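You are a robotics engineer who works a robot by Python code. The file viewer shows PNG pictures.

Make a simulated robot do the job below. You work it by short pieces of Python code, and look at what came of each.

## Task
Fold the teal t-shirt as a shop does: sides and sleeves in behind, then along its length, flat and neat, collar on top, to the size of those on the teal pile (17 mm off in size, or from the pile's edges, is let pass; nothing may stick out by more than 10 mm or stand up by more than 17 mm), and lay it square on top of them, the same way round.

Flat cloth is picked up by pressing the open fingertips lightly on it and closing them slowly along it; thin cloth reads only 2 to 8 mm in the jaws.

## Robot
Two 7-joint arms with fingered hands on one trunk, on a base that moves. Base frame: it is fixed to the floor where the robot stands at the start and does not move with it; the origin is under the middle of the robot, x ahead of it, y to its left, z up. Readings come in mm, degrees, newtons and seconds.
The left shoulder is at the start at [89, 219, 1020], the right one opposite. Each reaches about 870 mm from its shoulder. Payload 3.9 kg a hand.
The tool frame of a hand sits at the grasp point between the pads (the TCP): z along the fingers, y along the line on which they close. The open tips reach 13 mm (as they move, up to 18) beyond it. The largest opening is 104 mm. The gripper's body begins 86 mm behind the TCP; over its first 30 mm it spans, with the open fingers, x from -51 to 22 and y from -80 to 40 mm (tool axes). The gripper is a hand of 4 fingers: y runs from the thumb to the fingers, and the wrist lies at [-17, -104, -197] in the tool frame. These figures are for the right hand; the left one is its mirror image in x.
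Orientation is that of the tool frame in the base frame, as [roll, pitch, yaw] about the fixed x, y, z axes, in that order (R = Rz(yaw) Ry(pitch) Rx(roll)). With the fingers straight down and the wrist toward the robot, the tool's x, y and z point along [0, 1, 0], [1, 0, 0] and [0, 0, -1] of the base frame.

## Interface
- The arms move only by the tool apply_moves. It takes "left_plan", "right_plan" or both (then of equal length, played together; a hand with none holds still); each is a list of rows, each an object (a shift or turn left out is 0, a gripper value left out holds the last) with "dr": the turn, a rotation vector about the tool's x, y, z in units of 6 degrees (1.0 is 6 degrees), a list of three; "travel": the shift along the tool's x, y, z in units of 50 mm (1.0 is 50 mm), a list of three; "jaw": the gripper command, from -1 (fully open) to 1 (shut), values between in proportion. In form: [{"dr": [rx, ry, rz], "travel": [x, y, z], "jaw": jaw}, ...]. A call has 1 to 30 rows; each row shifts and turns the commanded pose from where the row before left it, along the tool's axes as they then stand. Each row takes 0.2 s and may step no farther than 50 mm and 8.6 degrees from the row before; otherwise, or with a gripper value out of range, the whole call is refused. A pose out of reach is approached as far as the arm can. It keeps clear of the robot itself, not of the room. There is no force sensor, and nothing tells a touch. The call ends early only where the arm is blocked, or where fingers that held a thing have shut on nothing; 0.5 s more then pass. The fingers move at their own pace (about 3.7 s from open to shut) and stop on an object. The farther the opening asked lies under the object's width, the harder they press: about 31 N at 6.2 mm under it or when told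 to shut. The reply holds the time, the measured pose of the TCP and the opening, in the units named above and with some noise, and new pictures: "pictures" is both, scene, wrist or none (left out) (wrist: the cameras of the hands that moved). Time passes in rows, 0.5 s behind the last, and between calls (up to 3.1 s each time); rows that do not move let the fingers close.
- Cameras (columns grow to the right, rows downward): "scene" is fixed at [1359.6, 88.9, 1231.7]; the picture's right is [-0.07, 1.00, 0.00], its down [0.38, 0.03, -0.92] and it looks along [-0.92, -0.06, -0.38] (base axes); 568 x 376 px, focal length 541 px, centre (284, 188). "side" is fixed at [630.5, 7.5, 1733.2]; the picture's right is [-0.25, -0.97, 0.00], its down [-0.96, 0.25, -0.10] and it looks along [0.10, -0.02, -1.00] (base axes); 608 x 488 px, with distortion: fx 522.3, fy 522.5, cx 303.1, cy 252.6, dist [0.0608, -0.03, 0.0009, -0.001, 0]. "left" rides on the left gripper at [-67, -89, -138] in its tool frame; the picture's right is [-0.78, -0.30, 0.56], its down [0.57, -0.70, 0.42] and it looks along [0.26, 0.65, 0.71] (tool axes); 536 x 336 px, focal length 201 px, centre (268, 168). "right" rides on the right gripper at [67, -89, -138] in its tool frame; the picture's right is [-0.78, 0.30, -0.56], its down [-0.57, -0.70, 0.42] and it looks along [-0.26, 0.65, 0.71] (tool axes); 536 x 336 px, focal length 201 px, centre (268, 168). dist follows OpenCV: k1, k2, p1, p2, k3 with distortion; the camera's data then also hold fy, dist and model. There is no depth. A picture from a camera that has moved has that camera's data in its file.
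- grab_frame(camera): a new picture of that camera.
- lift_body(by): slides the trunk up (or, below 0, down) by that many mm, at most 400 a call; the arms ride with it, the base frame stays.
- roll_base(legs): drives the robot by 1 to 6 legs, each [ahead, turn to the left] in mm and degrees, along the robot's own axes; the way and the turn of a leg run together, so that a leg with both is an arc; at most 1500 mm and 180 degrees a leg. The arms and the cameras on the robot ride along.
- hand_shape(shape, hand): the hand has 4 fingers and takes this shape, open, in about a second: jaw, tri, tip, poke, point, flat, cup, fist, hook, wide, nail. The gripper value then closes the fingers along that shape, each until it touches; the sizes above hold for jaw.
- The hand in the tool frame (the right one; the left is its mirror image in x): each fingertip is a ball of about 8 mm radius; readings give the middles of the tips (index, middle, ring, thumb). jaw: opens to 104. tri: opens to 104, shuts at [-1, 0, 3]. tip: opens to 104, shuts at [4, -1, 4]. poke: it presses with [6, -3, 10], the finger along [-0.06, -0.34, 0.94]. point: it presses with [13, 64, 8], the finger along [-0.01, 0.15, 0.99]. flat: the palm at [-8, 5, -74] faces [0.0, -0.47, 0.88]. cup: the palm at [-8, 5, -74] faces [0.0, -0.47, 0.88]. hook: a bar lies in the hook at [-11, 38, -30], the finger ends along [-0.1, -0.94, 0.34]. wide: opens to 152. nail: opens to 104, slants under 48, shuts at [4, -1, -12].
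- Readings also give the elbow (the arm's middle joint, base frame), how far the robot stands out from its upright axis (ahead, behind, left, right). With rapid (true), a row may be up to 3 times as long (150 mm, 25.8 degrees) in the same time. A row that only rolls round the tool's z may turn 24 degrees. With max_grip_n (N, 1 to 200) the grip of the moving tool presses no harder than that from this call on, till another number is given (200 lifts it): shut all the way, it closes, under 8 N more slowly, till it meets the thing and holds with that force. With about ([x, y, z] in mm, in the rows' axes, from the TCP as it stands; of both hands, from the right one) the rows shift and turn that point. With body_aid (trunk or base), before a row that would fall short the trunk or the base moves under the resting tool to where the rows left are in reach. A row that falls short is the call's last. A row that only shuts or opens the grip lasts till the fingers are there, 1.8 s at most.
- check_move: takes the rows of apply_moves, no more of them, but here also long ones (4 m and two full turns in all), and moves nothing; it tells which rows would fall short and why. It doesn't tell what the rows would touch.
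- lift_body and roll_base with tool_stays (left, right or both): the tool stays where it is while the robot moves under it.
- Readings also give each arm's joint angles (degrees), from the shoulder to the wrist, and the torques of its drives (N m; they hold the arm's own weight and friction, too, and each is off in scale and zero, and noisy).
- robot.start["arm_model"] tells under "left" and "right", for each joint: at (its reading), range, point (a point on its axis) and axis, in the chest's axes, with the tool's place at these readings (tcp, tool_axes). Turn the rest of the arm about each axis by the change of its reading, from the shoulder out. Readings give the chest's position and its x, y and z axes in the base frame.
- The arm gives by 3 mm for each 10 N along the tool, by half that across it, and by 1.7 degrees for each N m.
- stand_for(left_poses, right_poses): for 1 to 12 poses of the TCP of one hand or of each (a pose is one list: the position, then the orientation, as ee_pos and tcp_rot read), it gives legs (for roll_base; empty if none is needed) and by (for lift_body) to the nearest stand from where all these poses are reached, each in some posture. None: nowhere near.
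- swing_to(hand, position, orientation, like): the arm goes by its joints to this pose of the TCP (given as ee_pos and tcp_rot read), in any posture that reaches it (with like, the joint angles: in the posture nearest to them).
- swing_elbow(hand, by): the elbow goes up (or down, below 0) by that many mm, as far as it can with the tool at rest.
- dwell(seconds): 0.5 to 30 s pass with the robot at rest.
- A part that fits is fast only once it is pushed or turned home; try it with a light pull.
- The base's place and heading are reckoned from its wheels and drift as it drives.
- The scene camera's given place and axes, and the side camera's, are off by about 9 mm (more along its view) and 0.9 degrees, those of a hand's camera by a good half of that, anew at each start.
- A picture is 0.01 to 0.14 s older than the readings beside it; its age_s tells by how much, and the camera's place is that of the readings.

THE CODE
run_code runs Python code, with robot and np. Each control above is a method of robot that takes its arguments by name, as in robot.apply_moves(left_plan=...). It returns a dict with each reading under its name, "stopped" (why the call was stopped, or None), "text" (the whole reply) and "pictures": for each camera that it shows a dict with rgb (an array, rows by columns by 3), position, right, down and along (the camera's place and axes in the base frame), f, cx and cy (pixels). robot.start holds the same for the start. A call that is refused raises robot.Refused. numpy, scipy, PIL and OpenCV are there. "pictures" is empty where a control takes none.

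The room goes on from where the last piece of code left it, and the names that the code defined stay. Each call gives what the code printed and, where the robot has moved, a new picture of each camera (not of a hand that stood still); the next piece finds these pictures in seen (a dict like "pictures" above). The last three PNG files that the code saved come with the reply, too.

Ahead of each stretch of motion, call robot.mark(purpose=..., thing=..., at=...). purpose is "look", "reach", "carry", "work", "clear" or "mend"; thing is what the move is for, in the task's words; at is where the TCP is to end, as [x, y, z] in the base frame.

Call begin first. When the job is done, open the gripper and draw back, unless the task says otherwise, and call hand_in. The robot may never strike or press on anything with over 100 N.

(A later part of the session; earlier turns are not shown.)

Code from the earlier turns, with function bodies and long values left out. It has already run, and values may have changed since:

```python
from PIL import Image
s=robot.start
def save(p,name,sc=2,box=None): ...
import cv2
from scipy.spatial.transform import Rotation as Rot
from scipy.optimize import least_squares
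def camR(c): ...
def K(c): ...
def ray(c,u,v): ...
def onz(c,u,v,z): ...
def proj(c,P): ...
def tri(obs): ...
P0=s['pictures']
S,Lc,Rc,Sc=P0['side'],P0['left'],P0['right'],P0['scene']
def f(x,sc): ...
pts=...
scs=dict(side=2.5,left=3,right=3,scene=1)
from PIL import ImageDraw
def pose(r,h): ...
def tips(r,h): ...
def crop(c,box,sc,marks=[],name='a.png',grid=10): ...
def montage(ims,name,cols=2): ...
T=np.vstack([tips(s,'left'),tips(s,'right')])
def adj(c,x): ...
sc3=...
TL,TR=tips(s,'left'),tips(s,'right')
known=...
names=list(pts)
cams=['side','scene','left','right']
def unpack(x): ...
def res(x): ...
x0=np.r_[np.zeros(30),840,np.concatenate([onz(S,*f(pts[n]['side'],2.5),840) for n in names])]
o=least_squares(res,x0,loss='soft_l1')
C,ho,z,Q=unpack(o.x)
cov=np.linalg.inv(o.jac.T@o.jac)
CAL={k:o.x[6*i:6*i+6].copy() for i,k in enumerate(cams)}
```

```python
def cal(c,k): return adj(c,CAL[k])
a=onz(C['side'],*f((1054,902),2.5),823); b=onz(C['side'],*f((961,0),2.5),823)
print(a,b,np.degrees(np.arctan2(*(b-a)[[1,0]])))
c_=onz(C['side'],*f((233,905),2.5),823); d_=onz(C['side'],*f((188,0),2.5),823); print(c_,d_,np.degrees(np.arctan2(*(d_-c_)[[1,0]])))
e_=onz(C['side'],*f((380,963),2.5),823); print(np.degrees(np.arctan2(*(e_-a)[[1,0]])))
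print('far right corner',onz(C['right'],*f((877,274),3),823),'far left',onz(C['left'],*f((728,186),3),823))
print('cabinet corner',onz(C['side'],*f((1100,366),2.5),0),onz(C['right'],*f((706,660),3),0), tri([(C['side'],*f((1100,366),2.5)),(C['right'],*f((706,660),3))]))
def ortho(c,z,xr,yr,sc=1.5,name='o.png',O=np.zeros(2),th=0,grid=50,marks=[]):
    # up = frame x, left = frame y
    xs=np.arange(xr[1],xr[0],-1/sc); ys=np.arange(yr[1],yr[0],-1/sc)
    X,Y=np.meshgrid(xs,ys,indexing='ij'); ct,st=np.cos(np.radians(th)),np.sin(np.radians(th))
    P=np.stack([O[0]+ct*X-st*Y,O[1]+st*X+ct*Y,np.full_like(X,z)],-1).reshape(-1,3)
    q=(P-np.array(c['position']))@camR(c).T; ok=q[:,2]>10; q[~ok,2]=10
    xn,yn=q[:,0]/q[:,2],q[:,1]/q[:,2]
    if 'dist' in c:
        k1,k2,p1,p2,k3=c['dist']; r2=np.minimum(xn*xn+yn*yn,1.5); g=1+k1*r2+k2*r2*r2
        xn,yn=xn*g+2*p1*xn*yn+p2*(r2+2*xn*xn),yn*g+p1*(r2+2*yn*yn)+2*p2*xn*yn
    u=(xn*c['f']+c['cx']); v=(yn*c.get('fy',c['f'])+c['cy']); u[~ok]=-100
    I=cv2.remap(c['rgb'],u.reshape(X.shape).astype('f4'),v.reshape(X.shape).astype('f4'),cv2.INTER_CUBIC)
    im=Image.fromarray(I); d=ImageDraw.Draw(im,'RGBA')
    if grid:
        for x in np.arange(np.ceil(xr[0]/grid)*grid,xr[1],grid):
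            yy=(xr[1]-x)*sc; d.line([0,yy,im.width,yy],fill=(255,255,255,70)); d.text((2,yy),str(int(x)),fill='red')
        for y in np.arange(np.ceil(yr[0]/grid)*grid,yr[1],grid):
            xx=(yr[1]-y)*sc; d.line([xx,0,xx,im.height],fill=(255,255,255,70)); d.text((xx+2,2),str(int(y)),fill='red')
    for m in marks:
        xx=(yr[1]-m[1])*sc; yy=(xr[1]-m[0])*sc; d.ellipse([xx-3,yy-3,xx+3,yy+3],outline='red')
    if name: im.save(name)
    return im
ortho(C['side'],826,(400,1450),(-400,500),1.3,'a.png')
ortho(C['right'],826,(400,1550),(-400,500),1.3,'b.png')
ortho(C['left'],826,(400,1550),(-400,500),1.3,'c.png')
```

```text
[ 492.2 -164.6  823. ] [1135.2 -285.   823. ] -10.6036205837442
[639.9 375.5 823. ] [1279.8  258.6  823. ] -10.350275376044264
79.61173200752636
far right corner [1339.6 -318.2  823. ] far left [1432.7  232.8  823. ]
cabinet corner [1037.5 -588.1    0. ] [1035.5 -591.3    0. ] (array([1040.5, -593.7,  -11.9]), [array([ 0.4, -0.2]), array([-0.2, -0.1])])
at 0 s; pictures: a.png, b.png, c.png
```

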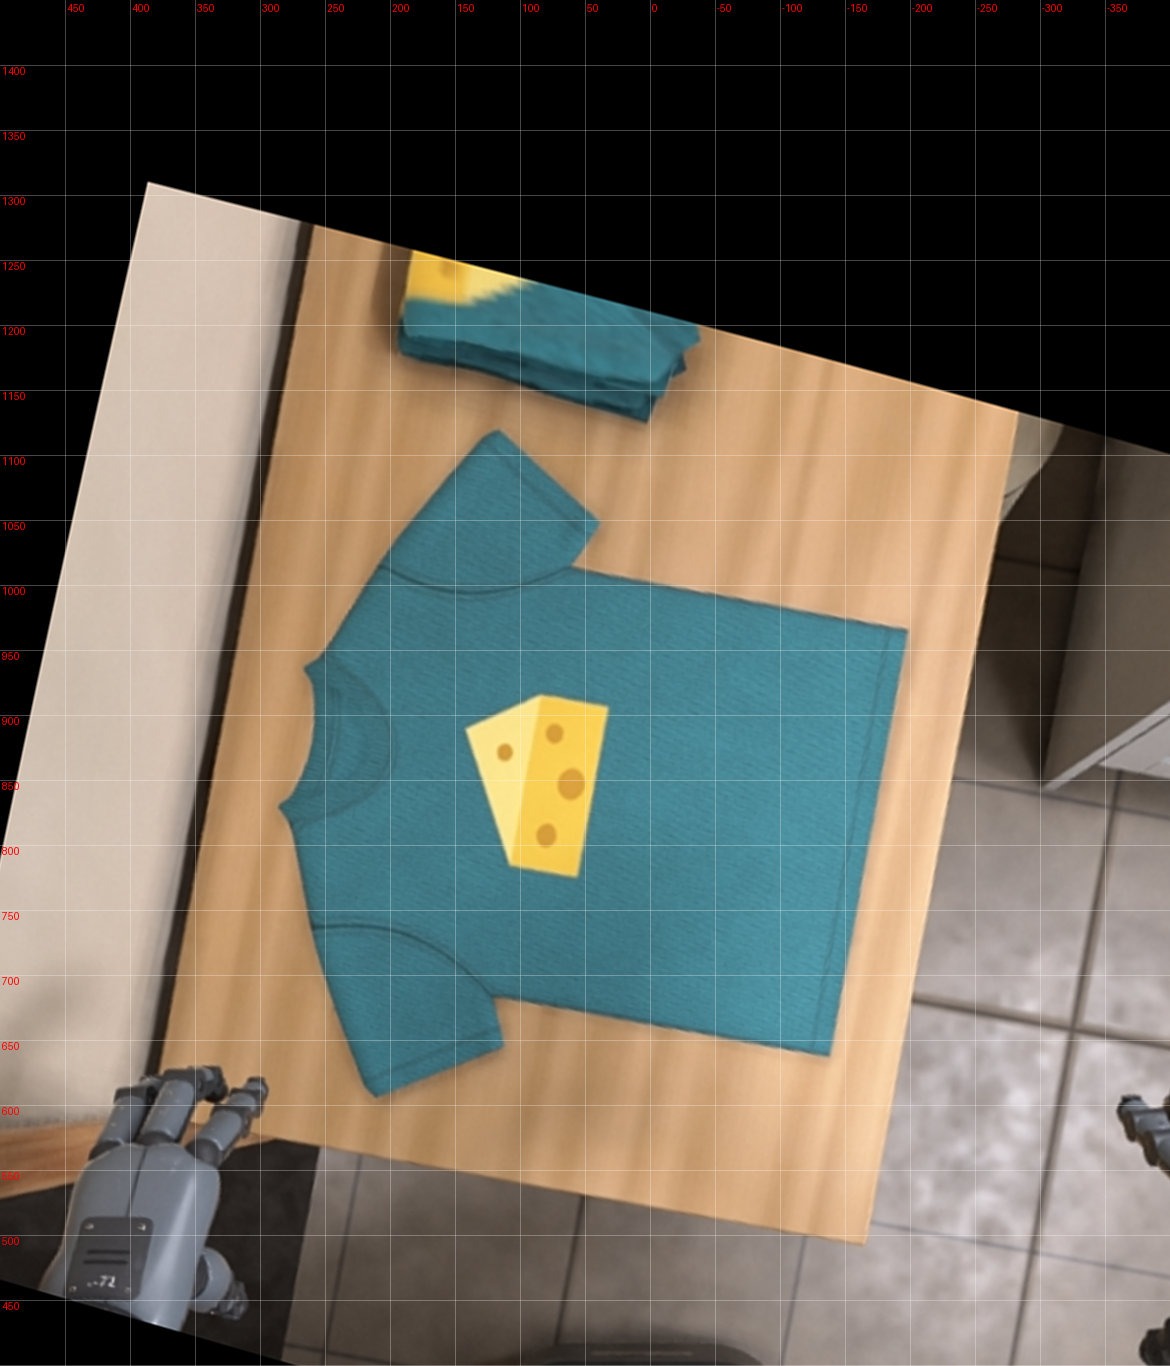

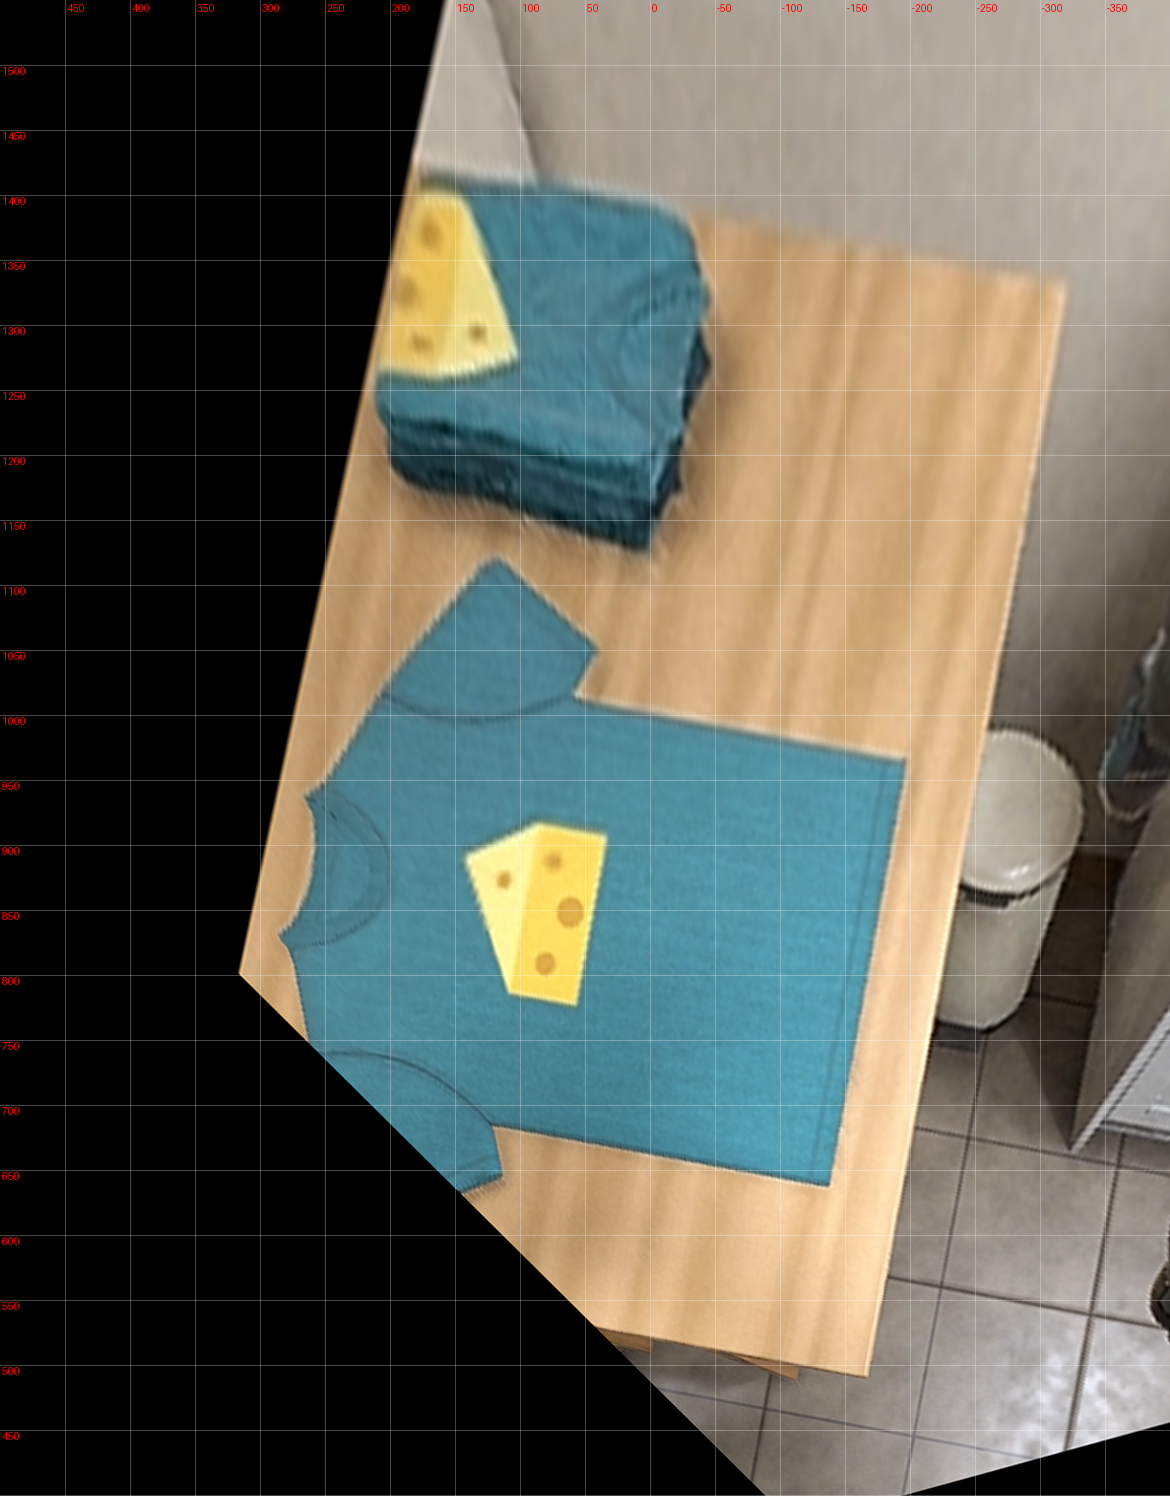

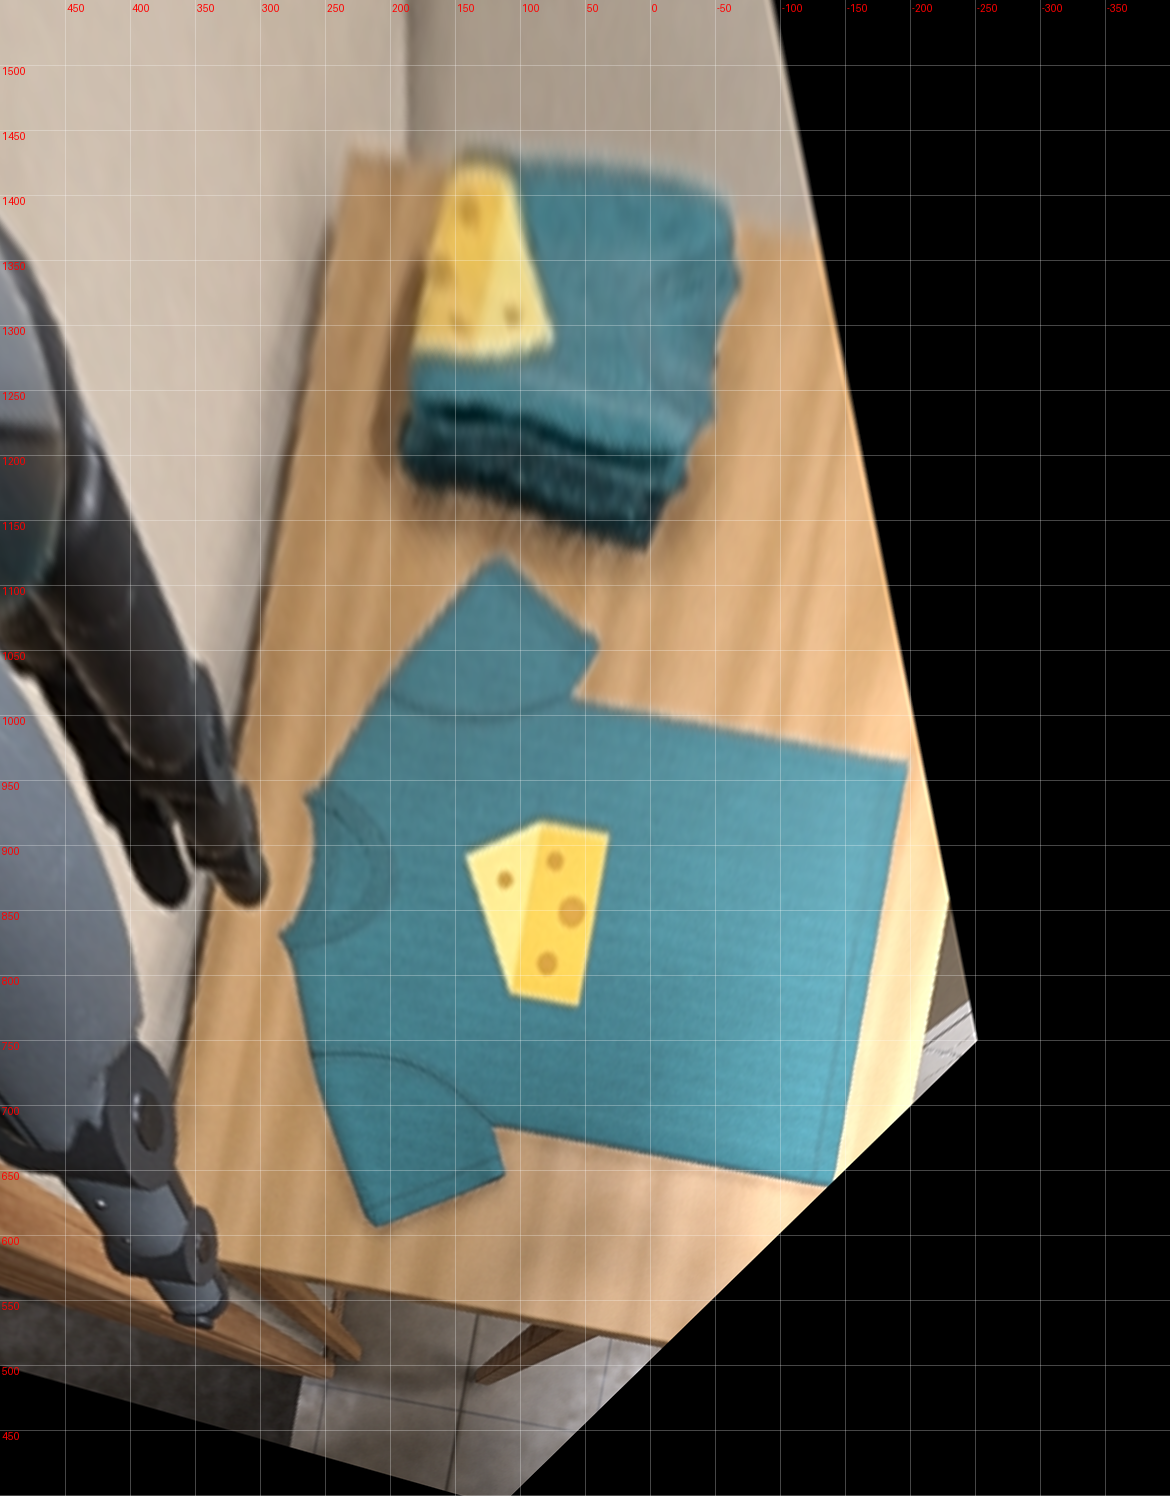

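```python
TO=np.array([492.,-165.]); TH=-10.45
RT=Rot.from_euler('z',TH,degrees=True).as_matrix()
def toT(P): P=np.array(P,float); return (P-np.r_[TO,0])@RT
def frT(P): return np.array(P,float)@RT.T+np.r_[TO,0]
for n,q in zip(names,Q): print(n,toT(q))
montage([crop(Lc,(245,0,335,90),10,[],None),crop(Rc,(165,0,255,70),10,[],None),crop(S,(110,0,260,60),6,[],None),crop(Sc,(400,310,520,376),7,[],None)],'a.png')
print('cab top',toT(tri([(C['side'],*f((1437,12),2.5)),(C['right'],*f((1085,310),3))])[0]),tri([(C['side'],*f((1437,12),2.5)),(C['right'],*f((1085,310),3))])[1])
print('cab foot',toT(onz(C['side'],*f((1100,366),2.5),0)),toT(onz(C['side'],*f((1500,310),2.5),0)))
print('leg R foot',toT(onz(C['left'],*f((1325,762),3),0)),toT(onz(C['right'],*f((248,743),3),0)))
print('leg L foot',toT(onz(C['left'],*f((1117,812),3),0)),toT(onz(C['right'],*f((55,600),3),0)))
print('door frame foot',toT(onz(C['left'],*f((1097,860),3),0)))
print('bin foot',toT(onz(C['right'],*f((690,535),3),0)),toT(onz(C['right'],*f((645,515),3),0)))
for zz in (150,250,350): print('base',zz,[onz(C['side'],*f(p,2.5),zz)[:2] for p in [(930,1058),(770,1102),(1010,1095),(1073,1215),(700,1215)]])
print('kitchen foot',[toT(onz(C['scene'],*f(p,3),0)) for p in [(0,712),(410,766)]])
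crop(Rc,(270,60,536,336),4,[],'b.png',20)
crop(S,(380,0,608,200),5,[],'c.png',20)
```

```text
hem_near [140.7  52.9 826.3]
hem_far [471.1  53.9 826.5]
pit_near [136.7 314.9 826.3]
pit_far [473.1 314.9 826. ]
slv_near_low [100.2 300.5 829.1]
slv_near_top [ 44.6 390.3 829.1]
slv_far_low [510.1 302.1 828.4]
slv_far_top [565.1 390.8 828.7]
neck_near [251.  504.  826.4]
neck_far [359.  503.5 827.5]
ch_tip [335.3 373.9 827.8]
ch_nb [239.1 269.2 828.1]
ch_fb [371.2 269.2 827.8]
ch_nt [238.5 321.1 827.9]
tab_nr [ -0.2  -0.2 821.6]
h1 [265.9 298.2 827.9]
h2 [308.6 286.3 827.9]
h3 [344.1 306.5 827.9]
h4 [323.4 341.3 827.9]
cab top [ 432.8 -141.9 1143.6] [array([-10.3,   2.7]), array([4.9, 1.8])]
cab foot [ 613.2 -317.2    0. ] [ 641.4 -860.2    0. ]
leg R foot [ 12.7 212.4   0. ] [ 18.6 186.6   0. ]
leg L foot [ 12.9 511.7   0. ] [ 18.8 511.7   0. ]
door frame foot [-45.4 570.1   0. ]
bin foot [ 834.5 -101.1    0. ] [788.6  12.3   0. ]
base 150 [array([ 256.1, -100.1]), array([258. ,  94.2]), array([ 192. , -178.6]), array([  46.7, -210.1]), array([159.6, 205. ])]
base 250 [array([279.8, -93.2]), array([281.6,  88.8]), array([ 219.7, -166.7]), array([  83.6, -196.3]), array([189.4, 192.7])]
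base 350 [array([303.5, -86.3]), array([305.1,  83.5]), array([ 247.4, -154.9]), array([ 120.4, -182.4]), array([219.1, 180.4])]
kitchen foot [array([-1192.8, -1567.2,     0. ]), array([-1203.9,  -818.6,     0. ])]
at 0 s; pictures: a.png, b.png, c.png
```

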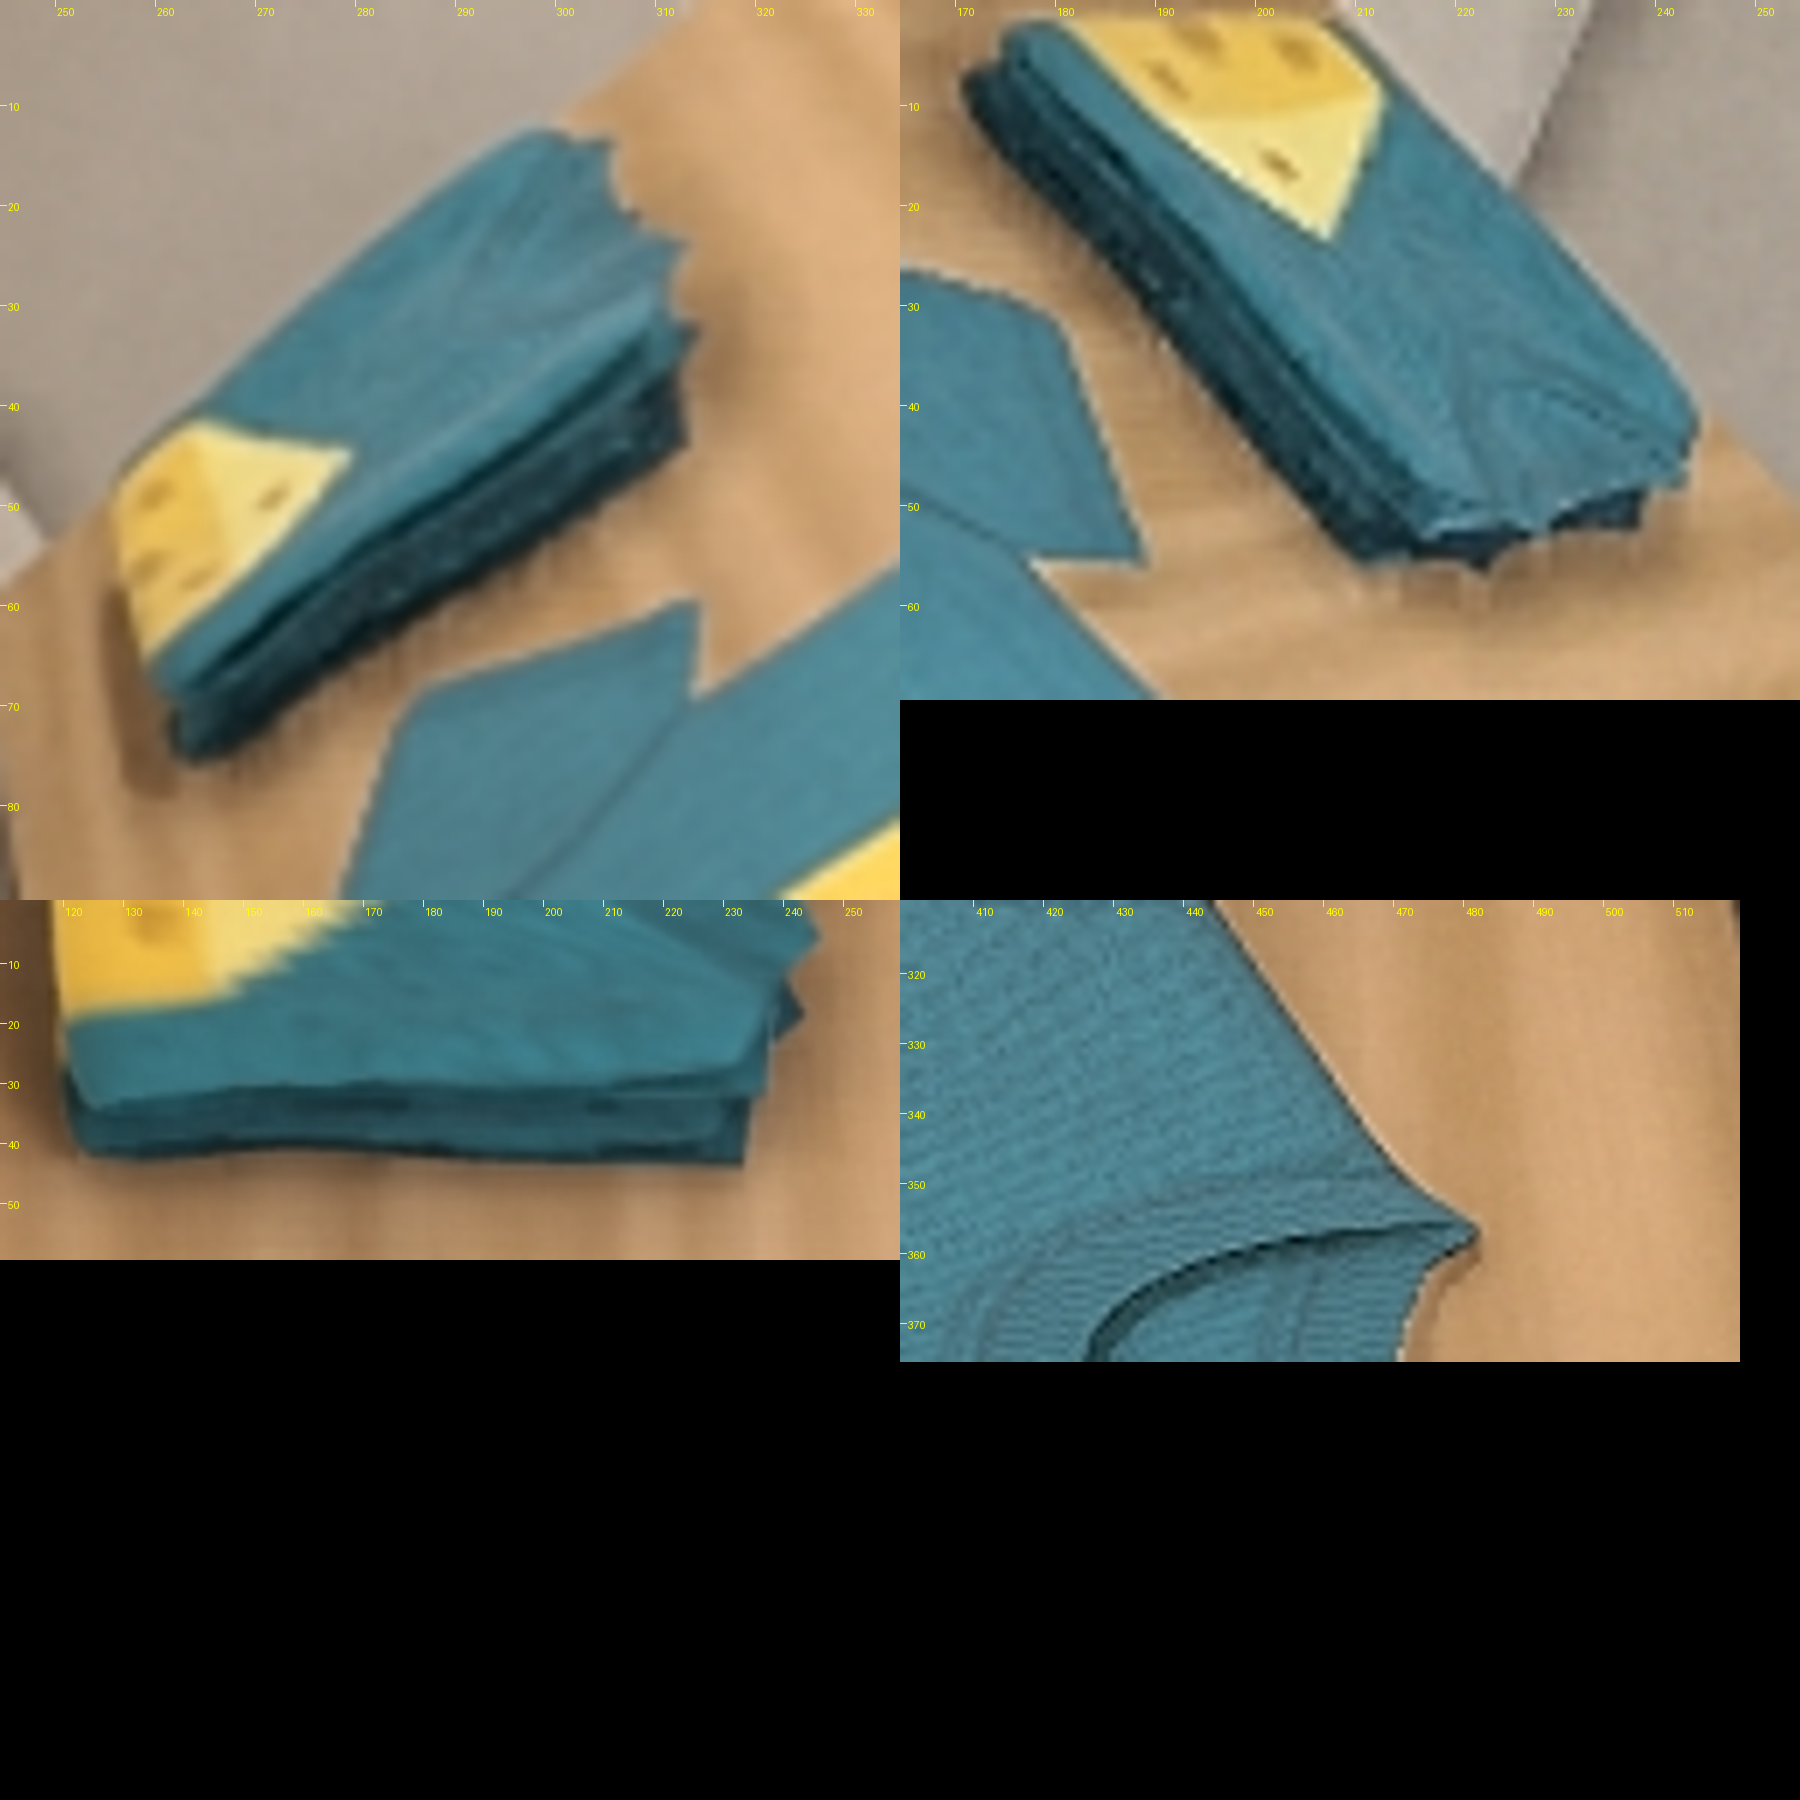

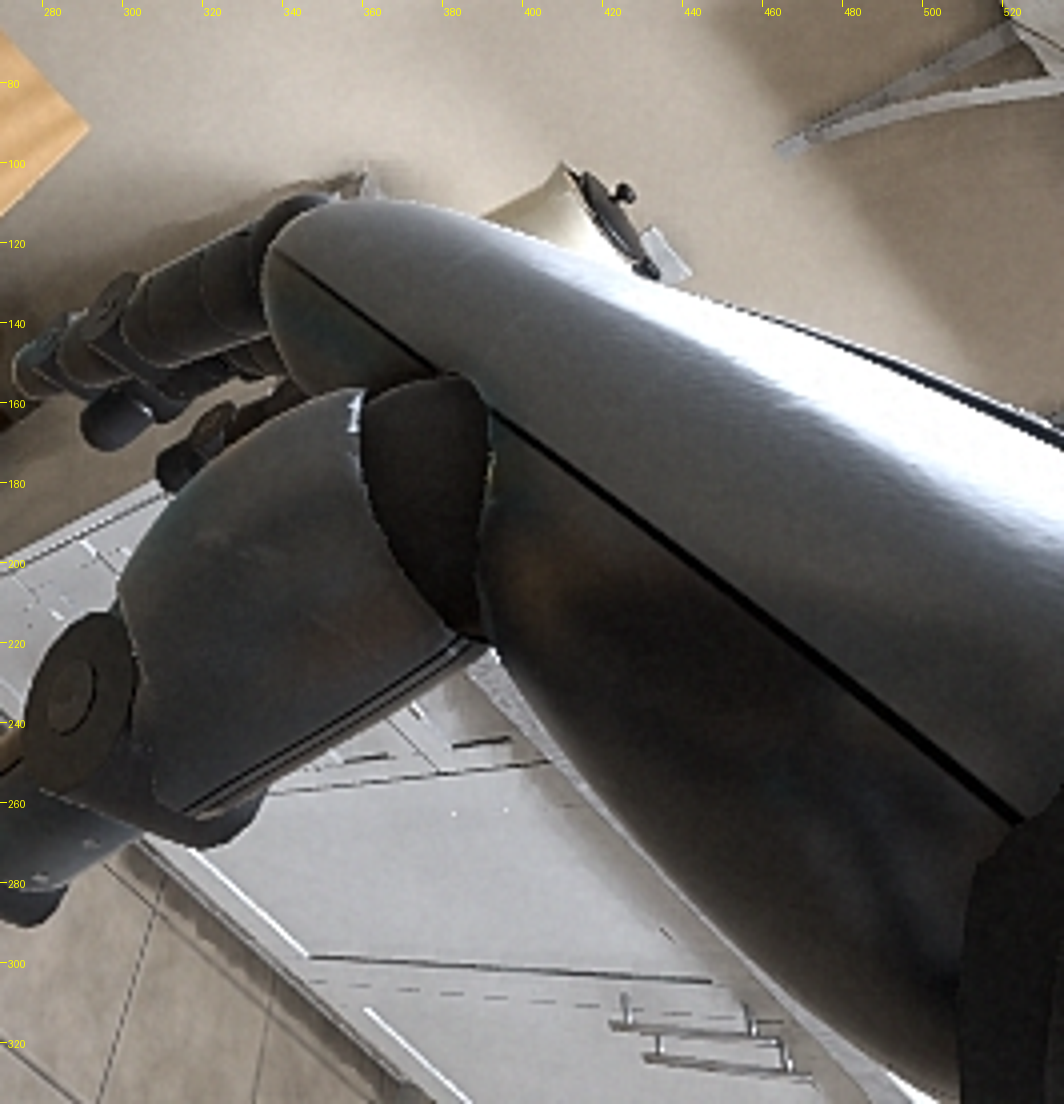

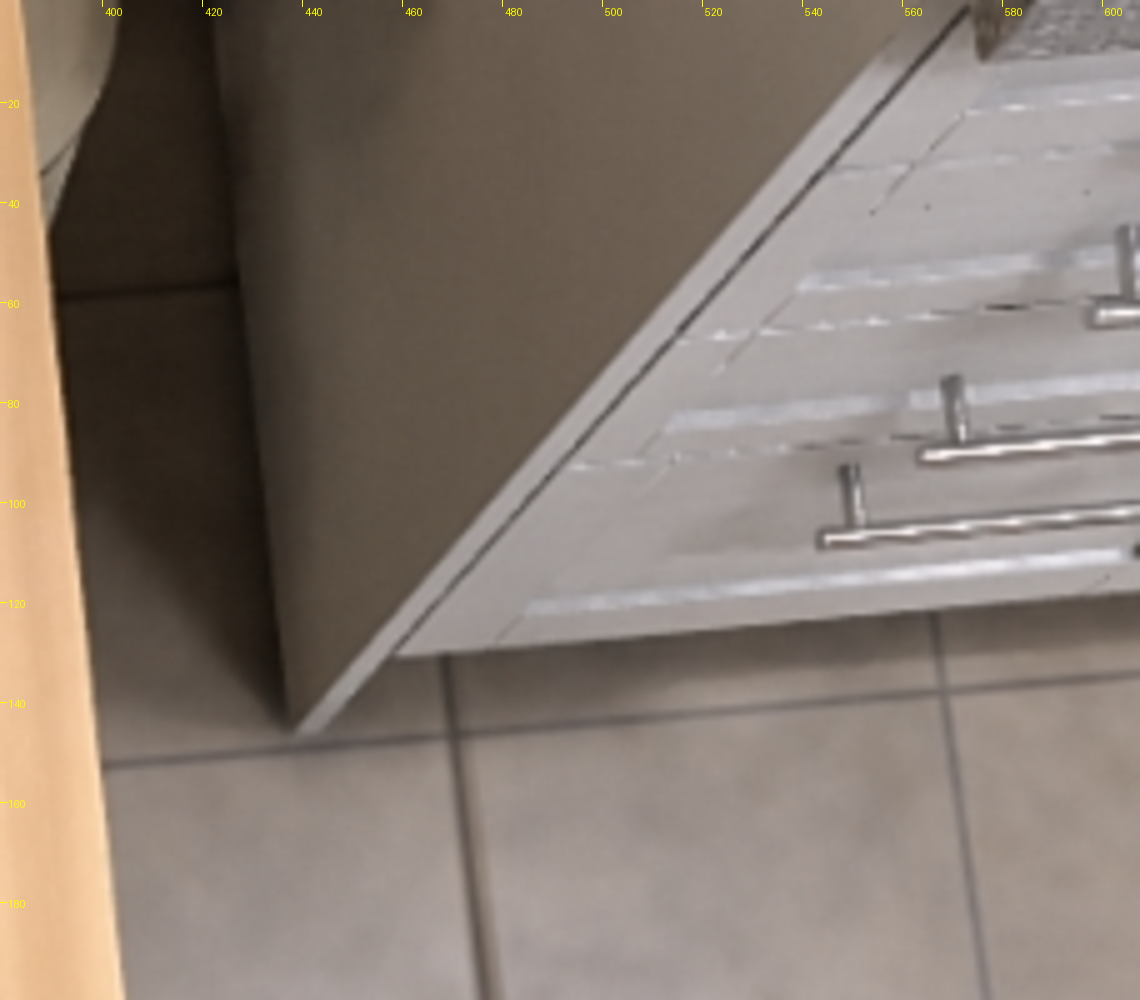

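```python
pp=dict(tip=dict(left=(279.5,45),right=(207.5,23.3)),h4=dict(left=(271.8,48.8),right=(202.2,15.8)),
neckn=dict(side=(246,5.5),left=(313.5,23.7),right=(229,52.5)),neckf=dict(left=(305.5,13.3),right=(243,48)),
botc=dict(side=(233.5,43.5),left=(313.3,43.8),right=(210.5,55.7)),botneck=dict(side=(243.5,18.3),left=(314.5,32),right=(223,56.3)),
h3=dict(side=(134.5,3.5),left=(264,57.3),right=(191,7.3)),h1=dict(left=(259.8,49),right=(204.5,4.5)),h2=dict(left=(259,56),right=(194.5,3.5)),
chtop=dict(left=(264,41.7),right=(213,9)),shn=dict(side=(232,27.5),left=(310,29.5),right=(217,53)),shf=dict(left=(299,12.3),right=(244.5,41.5)),
foldc=dict(side=(123,33.5),left=(260.5,69),right=(175,3)),foldcb=dict(side=(123,41.5),left=(262,75),right=(171,8)))
for n,ob in pp.items():
    P,r=tri([(C[k],*uv) for k,uv in ob.items()]); print(n,toT(P),r)
for zz in (800,850,900,950): print('counter corner',toT(onz(C['side'],577,11,zz)))
ims=[ortho(C[k],868,(560,820),(220,540),2.5,None,TO,TH,20) for k in ('side','left','right')]
montage(ims,'a.png')
AM=s['arm_model']
def fk(h,q):
    m=AM[h]; R=np.eye(3); t=np.zeros(3); P=[]; A=[]
    for i in range(7):
        p=np.array(m['point'][i]); a=np.array(m['axis'][i]); a=a/np.linalg.norm(a)
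        P.append(R@p+t); A.append(R@a)
        th=np.radians(q[i]-m['at'][i]); Kx=np.array([[0,-a[2],a[1]],[a[2],0,-a[0]],[-a[1],a[0],0]])
        Ri=np.eye(3)+np.sin(th)*Kx+(1-np.cos(th))*Kx@Kx
        t=R@(p-Ri@p)+t; R=R@Ri
    return R@np.array(m['tcp'])+t, R@np.array(m['tool_axes']).T, np.array(P), np.array(A)
for h in AM:
    p,R,P,A=fk(h,AM[h]['at']); print(np.linalg.norm(np.diff(np.vstack([P,p]),axis=0),axis=1), (P[5]-p)@R,(P[6]-p)@R)
```

```text
tip [675.2 376.6 855.9] [array([-0.1, -0.1]), array([-0. ,  0.1])]
h4 [678.5 405.8 860.1] [array([0.2, 0.2]), array([ 0.1, -0.2])]
neckn [645.5 250.5 854.7] [array([-0.6, -0.3]), array([ 0.2, -0.5]), array([-0.3,  0.3])]
neckf [748.4 251.2 852. ] [array([0., 0.]), array([ 0. , -0.1])]
botc [592.2 280.1 827.3] [array([-0.5, -0.1]), array([ 0.2, -0.2]), array([-0.1,  0.1])]
botneck [633.8 258.4 834.9] [array([-0.8, -0.2]), array([ 0.4, -0.2]), array([-0.1,  0. ])]
h3 [658.7 441.8 862.5] [array([-0. , -0.4]), array([0.3, 0.1]), array([-0.2, -0.4])]
h1 [742.4 450.1 860.9] [array([0., 0.]), array([ 0. , -0.1])]
h2 [701.5 461.1 858.5] [array([0.3, 0.3]), array([ 0.1, -0.4])]
chtop [759.8 424.  864.7] [array([0.1, 0.1]), array([ 0. , -0.1])]
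shn [605.6 272.  855.9] [array([ 2.9, -0.1]), array([1. , 2.8]), array([ 0.6, -3. ])]
shf [774.3 267.5 860.1] [array([-0.2, -0.3]), array([-0.1,  0.3])]
foldc [608.5 465.9 860.3] [array([-0.2, -1.1]), array([0.7, 0. ]), array([-0.7, -0.7])]
foldcb [605.8 473.6 839. ] [array([-0.4, -1. ]), array([1.1, 0.3]), array([-0.6, -1.1])]
counter corner [ 611.9 -360.9  800. ]
counter corner [ 584.9 -331.1  850. ]
counter corner [ 557.9 -301.4  900. ]
counter corner [ 530.9 -271.6  950. ]
[ 69.6  86.7 204.6 113.1 239.8  55.  169.3] [  16.8 -104.5 -196.5] [  16.9  -71.4 -152.6]
[ 69.5  86.8 204.6 113.1 239.8  55.  169.3] [ -16.8 -104.5 -196.5] [ -16.8  -71.4 -152.6]
at 0 s; pictures: a.png
```

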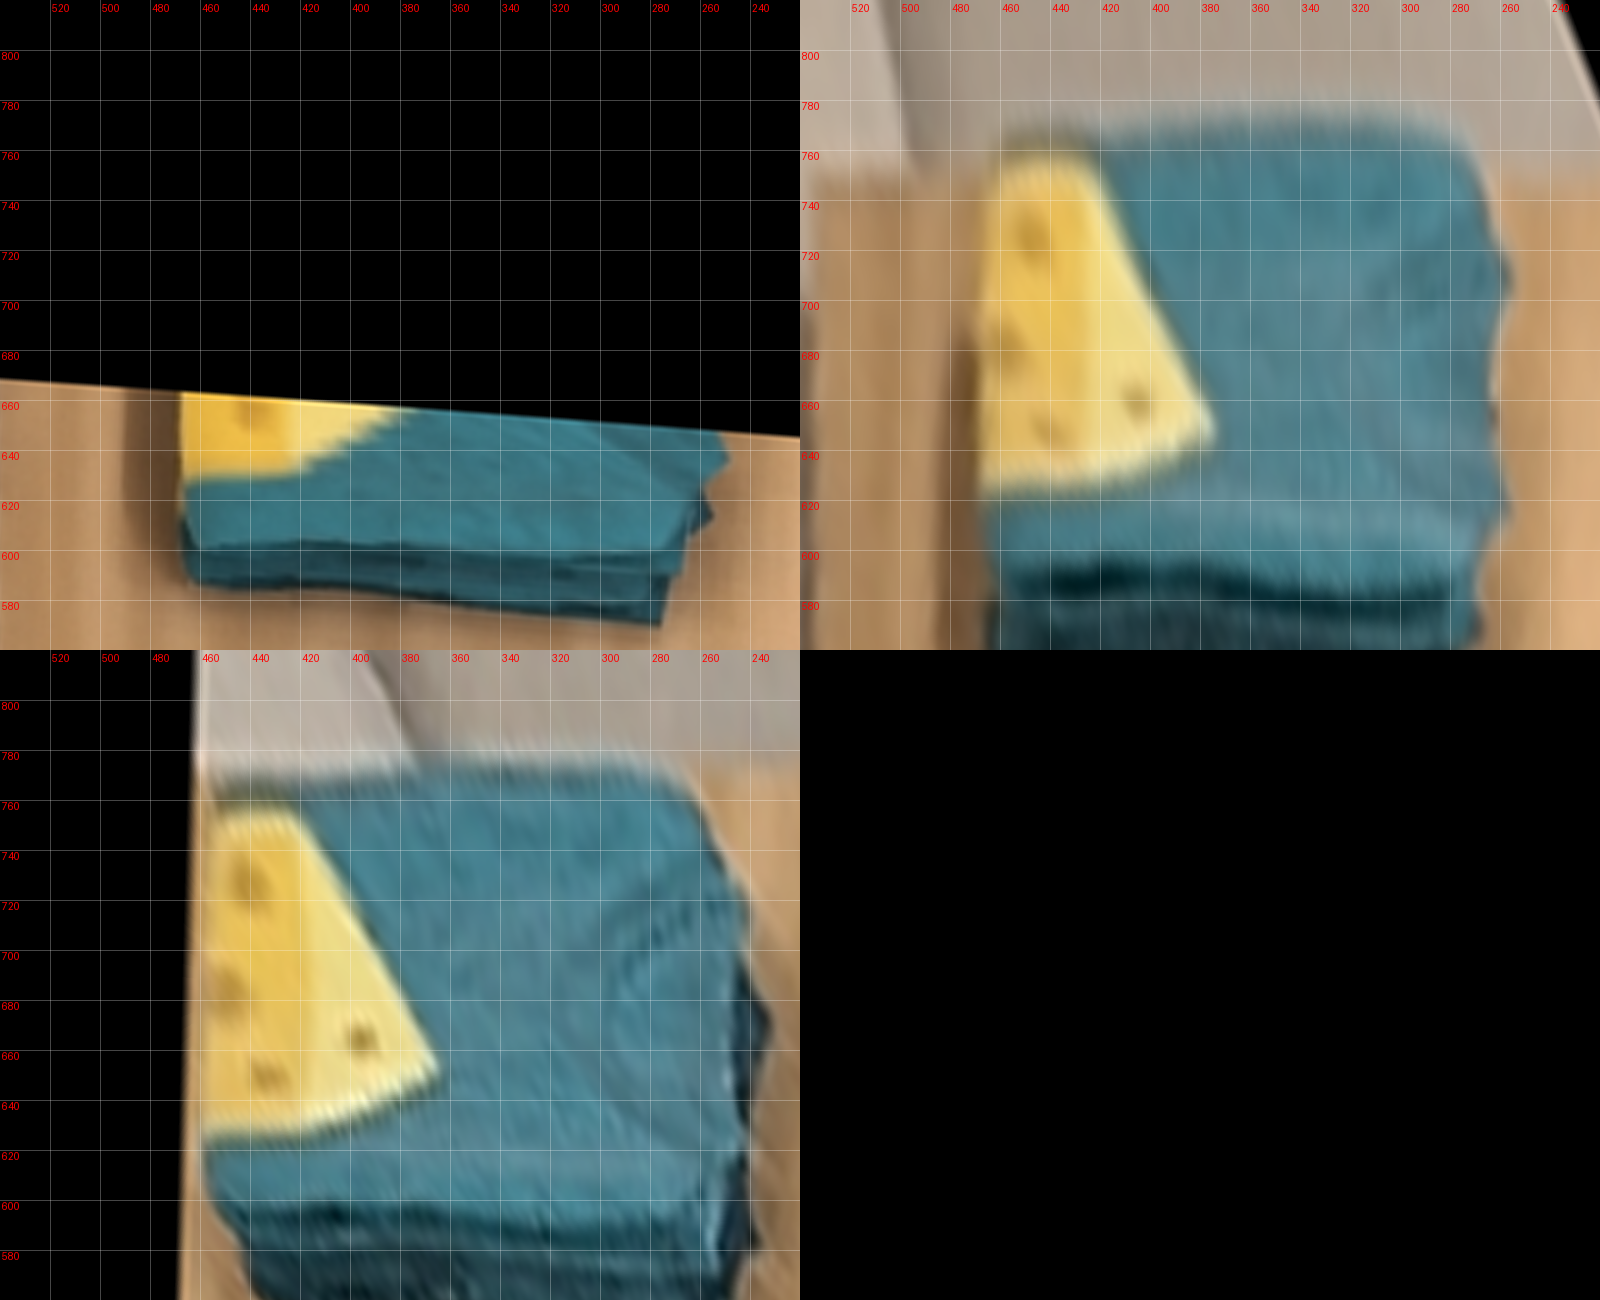

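```python
def Rz(a): return Rot.from_euler('z',a,degrees=True).as_matrix()
R0=np.array([[0,1,0],[1,0,0],[0,0,-1.]]).T
def toolR(yaw=0,pitch=0,roll=0):
    # in table frame: yaw of closing axis from +u; pitch>0 tips the fingers toward tool +y; roll about tool y
    return Rz(yaw)@R0@Rot.from_euler('x',-pitch,degrees=True).as_matrix()@Rot.from_euler('y',roll,degrees=True).as_matrix()
def ik(h,q,p,R,it=30,k0=0.0):
    q=np.array(q,float); rg=np.array(AM[h]['range']); mid=rg.mean(1); hw=(rg[:,1]-rg[:,0])/2
    for _ in range(it):
        pp_,RR,P,A=fk(h,q)
        e=np.r_[(p-pp_)/300,Rot.from_matrix(R@RR.T).as_rotvec()]
        J=np.vstack([np.cross(A,pp_-P).T/300,A.T])
        x=(q-mid)/hw; W=np.diag(1/(1+ (np.abs(x)**6)*10))
        Jp=W@J.T@np.linalg.inv(J@W@J.T+1e-4*np.eye(6))
        dq=Jp@e-(np.eye(7)-Jp@J)@(k0*x**3)
        dq*=min(1,0.2/np.abs(dq).max()) if np.abs(dq).max()>0 else 1
        q=np.clip(q+np.degrees(dq),rg[:,0]+2,rg[:,1]-2)
        if k0==0 and np.linalg.norm(e)<1e-3: break
    pp_,RR,P,A=fk(h,q)
    return q,np.linalg.norm(p-pp_)+300*np.linalg.norm(Rot.from_matrix(R@RR.T).as_rotvec()),P
def sim(h,q,way,base,k0=0.0,n=6):
    # way: list of (posT,RT), base=(u,v,heading,chest z)
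    Rb=Rz(base[2]); o=np.array([base[0],base[1],base[3]])
    p0,Rr,_,_=fk(h,q)
    for pT,RT_ in way:
        p1=Rb.T@(np.array(pT)-o); R1=Rb.T@RT_; rv=Rot.from_matrix(R1@Rr.T).as_rotvec()
        for t in np.linspace(0,1,n+1)[1:]:
            q,e,P=ik(h,q,p0+(p1-p0)*t,Rot.from_rotvec(rv*t).as_matrix()@Rr,it=12,k0=k0)
        p0,Rr=p1,R1
        print(h,pT,'err %.0f'%e,'q',np.round(q),'elbow',np.round(Rb@P[3]+o),'wrist',np.round(Rb@P[5]+o))
    return q
for k0 in (0,0.1):
  for cz in (1200,1300):
    print('k0',k0,'chest',cz)
    b=(-300,90,3,cz)
    sim('left',AM['left']['at'],[([214,460,1067],toolR()),([214,460,838],toolR()),([260,460,1200],toolR(0,20)),([60,440,1200],toolR(0,20)),([385,440,842],toolR()),([80,380,838],toolR())],b,k0)
    sim('right',AM['right']['at'],[([214,75,1100],toolR()),([214,75,838],toolR()),([260,75,1200],toolR(0,20)),([60,55,1200],toolR(0,20)),([385,55,842],toolR()),([130,50,838],toolR())],b,k0)
```

```text
k0 0 chest 1200
left [214, 460, 1067] err 0 q [  9.  80.   2. 127.  67. -74.  37.] elbow [-203.  602. 1159.] wrist [ 109.  477. 1264.]
left [214, 460, 838] err 0 q [ -0.  62. -20. 115.  35. -54.  37.] elbow [-228.  569. 1057.] wrist [ 109.  477. 1035.]
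left [260, 460, 1200] err 0 q [ 17.  82.   7. 125.  63. -67.  39.] elbow [-187.  602. 1178.] wrist [  95.  477. 1349.]
left [60, 440, 1200] err 193 q [-34.  61.  71. 142.  82. -76.  34.] elbow [-365.  568. 1113.] wrist [-105.  557. 1351.]
left [385, 440, 842] err 379 q [-64. 145.  35.  79.  27.  -1. 115.] elbow [ -88.  511. 1335.] wrist [ 245.  514. 1228.]
left [80, 380, 838] err 0 q [-58. 140.   4. 132. -18. -34. 145.] elbow [-121.  534. 1337.] wrist [ -25.  397. 1035.]
right [214, 75, 1100] err 0 q [  74.   53.  -46.  112. -121.   98. -112.] elbow [  52. -270. 1213.] wrist [ 110.   58. 1296.]
right [214, 75, 838] err 0 q [  57.   47.  -69.  108. -147.   75. -100.] elbow [  33. -268. 1115.] wrist [ 110.   58. 1034.]
right [260, 75, 1200] err 0 q [  81.   55.  -43.  113. -131.   96. -115.] elbow [  51. -268. 1249.] wrist [  95.   58. 1349.]
right [60, 55, 1200] err 0 q [  96.   62.  -42.  141. -107.  113.  -87.] elbow [  26. -277. 1321.] wrist [-105.   38. 1349.]
right [385, 55, 842] err 0 q [  56.   34.  -54.   69. -143.   62. -130.] elbow [  50. -212. 1091.] wrist [ 281.   38. 1038.]
right [130, 50, 838] err 0 q [  46.   53.  -65.  125. -154.   84.  -97.] elbow [  -7. -306. 1091.] wrist [  26.   33. 1034.]
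k0 0 chest 1300
left [214, 460, 1067] err 0 q [  3.  74.  -8. 126.  52. -65.  38.] elbow [-219.  595. 1219.] wrist [ 109.  477. 1264.]
left [214, 460, 838] err 0 q [  1.  54. -29. 102.  26. -43.  36.] elbow [-224.  542. 1118.] wrist [ 109.  477. 1035.]
left [260, 460, 1200] err 0 q [  4.  77.   3. 128.  49. -58.  42.] elbow [-216.  599. 1238.] wrist [  95.  477. 1349.]
left [60, 440, 1200] err 405 q [-59.  38.  57. 142.  63. -57.  23.] elbow [-482.  467. 1204.] wrist [-175.  616. 1290.]
left [385, 440, 842] err 573 q [-64. 145.  43.  74. -37.  -3. 170.] elbow [ -87.  508. 1437.] wrist [ 239.  459. 1340.]
left [80, 380, 838] err 270 q [-64. 145.  11. 119. -31. -42. 168.] elbow [ -95.  520. 1429.] wrist [  22.  414. 1122.]
right [214, 75, 1100] err 0 q [  63.   51.  -51.  115. -132.   92. -110.] elbow [  42. -277. 1259.] wrist [ 110.   58. 1296.]
right [214, 75, 838] err 0 q [  54.   40.  -79.   96. -155.   66.  -94.] elbow [  33. -244. 1184.] wrist [ 110.   58. 1034.]
right [260, 75, 1200] err 0 q [  72.   55.  -50.  119. -141.   91. -108.] elbow [  46. -280. 1306.] wrist [  95.   58. 1349.]
right [60, 55, 1200] err 81 q [  90.   59.  -57.  142. -121.  110.  -76.] elbow [  40. -273. 1389.] wrist [ -66.   53. 1367.]
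right [385, 55, 842] err 0 q [  58.   28.  -67.   54. -142.   47. -125.] elbow [  53. -179. 1179.] wrist [ 281.   38. 1038.]
right [130, 50, 838] err 0 q [  55.   47.  -88.  113. -161.   72.  -81.] elbow [  25. -271. 1199.] wrist [  26.   33. 1034.]
k0 0.1 chest 1200
left [214, 460, 1067] err 0 q [ 33. 110. -33. 129.  80. -49.  45.] elbow [-223.  590. 1300.] wrist [ 109.  477. 1264.]
left [214, 460, 838] err 0 q [ 11.  80. -40. 116.  36. -42.  54.] elbow [-203.  598. 1138.] wrist [ 109.  477. 1035.]
left [260, 460, 1200] err 0 q [ 31. 118. -22. 126.  77. -36.  51.] elbow [-244.  573. 1338.] wrist [  95.  477. 1349.]
left [60, 440, 1200] err 149 q [117. 145. -87. 142.  93. -57.  31.] elbow [-375.  557. 1237.] wrist [ -62.  528. 1399.]
left [385, 440, 842] err 0 q [ 55.  62. -73.  81.  54. -38.  45.] elbow [ -46.  535. 1144.] wrist [ 280.  457. 1039.]
left [80, 380, 838] err 0 q [ -5.  95. -45. 140.   4. -44.  87.] elbow [-245.  607. 1203.] wrist [ -25.  397. 1034.]
right [214, 75, 1100] err 0 q [ 108.   63.  -86.  111. -101.   74. -103.] elbow [  18. -268. 1350.] wrist [ 110.   58. 1296.]
right [214, 75, 838] err 0 q [  91.   44. -105.  105. -133.   60.  -77.] elbow [  77. -210. 1247.] wrist [ 110.   58. 1035.]
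right [260, 75, 1200] err 0 q [ 119.   66.  -87.  111. -111.   74. -100.] elbow [  -7. -267. 1388.] wrist [  95.   58. 1349.]
right [60, 55, 1200] err 0 q [132.  75. -77. 141. -94.  89. -82.] elbow [ -67. -295. 1419.] wrist [-105.   38. 1349.]
right [385, 55, 842] err 0 q [  84.   37.  -99.   66. -115.   44. -112.] elbow [  85. -186. 1208.] wrist [ 281.   38. 1038.]
right [130, 50, 838] err 0 q [  93.   48. -109.  122. -139.   67.  -64.] elbow [  71. -224. 1259.] wrist [  26.   33. 1035.]
k0 0.1 chest 1300
left [214, 460, 1067] err 0 q [ 17.  99. -31. 127.  58. -45.  52.] elbow [-210.  604. 1339.] wrist [ 109.  477. 1264.]
left [214, 460, 838] err 0 q [  9.  66. -45. 102.  24. -36.  53.] elbow [-199.  572. 1168.] wrist [ 109.  477. 1035.]
left [260, 460, 1200] err 0 q [ -5.  99.   3. 127.  51. -40.  57.] elbow [-233.  604. 1342.] wrist [  95.  477. 1349.]
left [60, 440, 1200] err 382 q [-42.  31.  46. 142.  56. -72.  18.] elbow [-433.  455. 1123.] wrist [-141.  601. 1253.]
left [385, 440, 842] err 0 q [ 35.  37. -40.  62.  38. -41.  24.] elbow [ -60.  467. 1122.] wrist [ 280.  457. 1039.]
left [80, 380, 838] err 0 q [-19.  61. -34. 124.  -1. -44.  60.] elbow [-312.  555. 1149.] wrist [ -25.  397. 1035.]
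right [214, 75, 1100] err 0 q [ 100.   59.  -91.  113. -114.   69.  -94.] elbow [  42. -258. 1410.] wrist [ 110.   58. 1296.]
right [214, 75, 838] err 0 q [  84.   32. -113.   93. -141.   54.  -68.] elbow [  88. -167. 1294.] wrist [ 110.   58. 1035.]
right [260, 75, 1200] err 0 q [ 115.   61.  -96.  117. -123.   70.  -86.] elbow [  15. -253. 1470.] wrist [  95.   58. 1349.]
right [60, 55, 1200] err 81 q [ 136.   63.  -96.  142. -108.   83.  -61.] elbow [ -42. -242. 1540.] wrist [ -77.   54. 1371.]
right [385, 55, 842] err 0 q [  76.   27. -103.   51. -118.   36. -111.] elbow [  82. -149. 1246.] wrist [ 281.   38. 1038.]
right [130, 50, 838] err 0 q [  87.   33. -119.  110. -149.   63.  -52.] elbow [  88. -169. 1307.] wrist [  26.   33. 1035.]
at 0 s; pictures: none, as the robot has not moved
```

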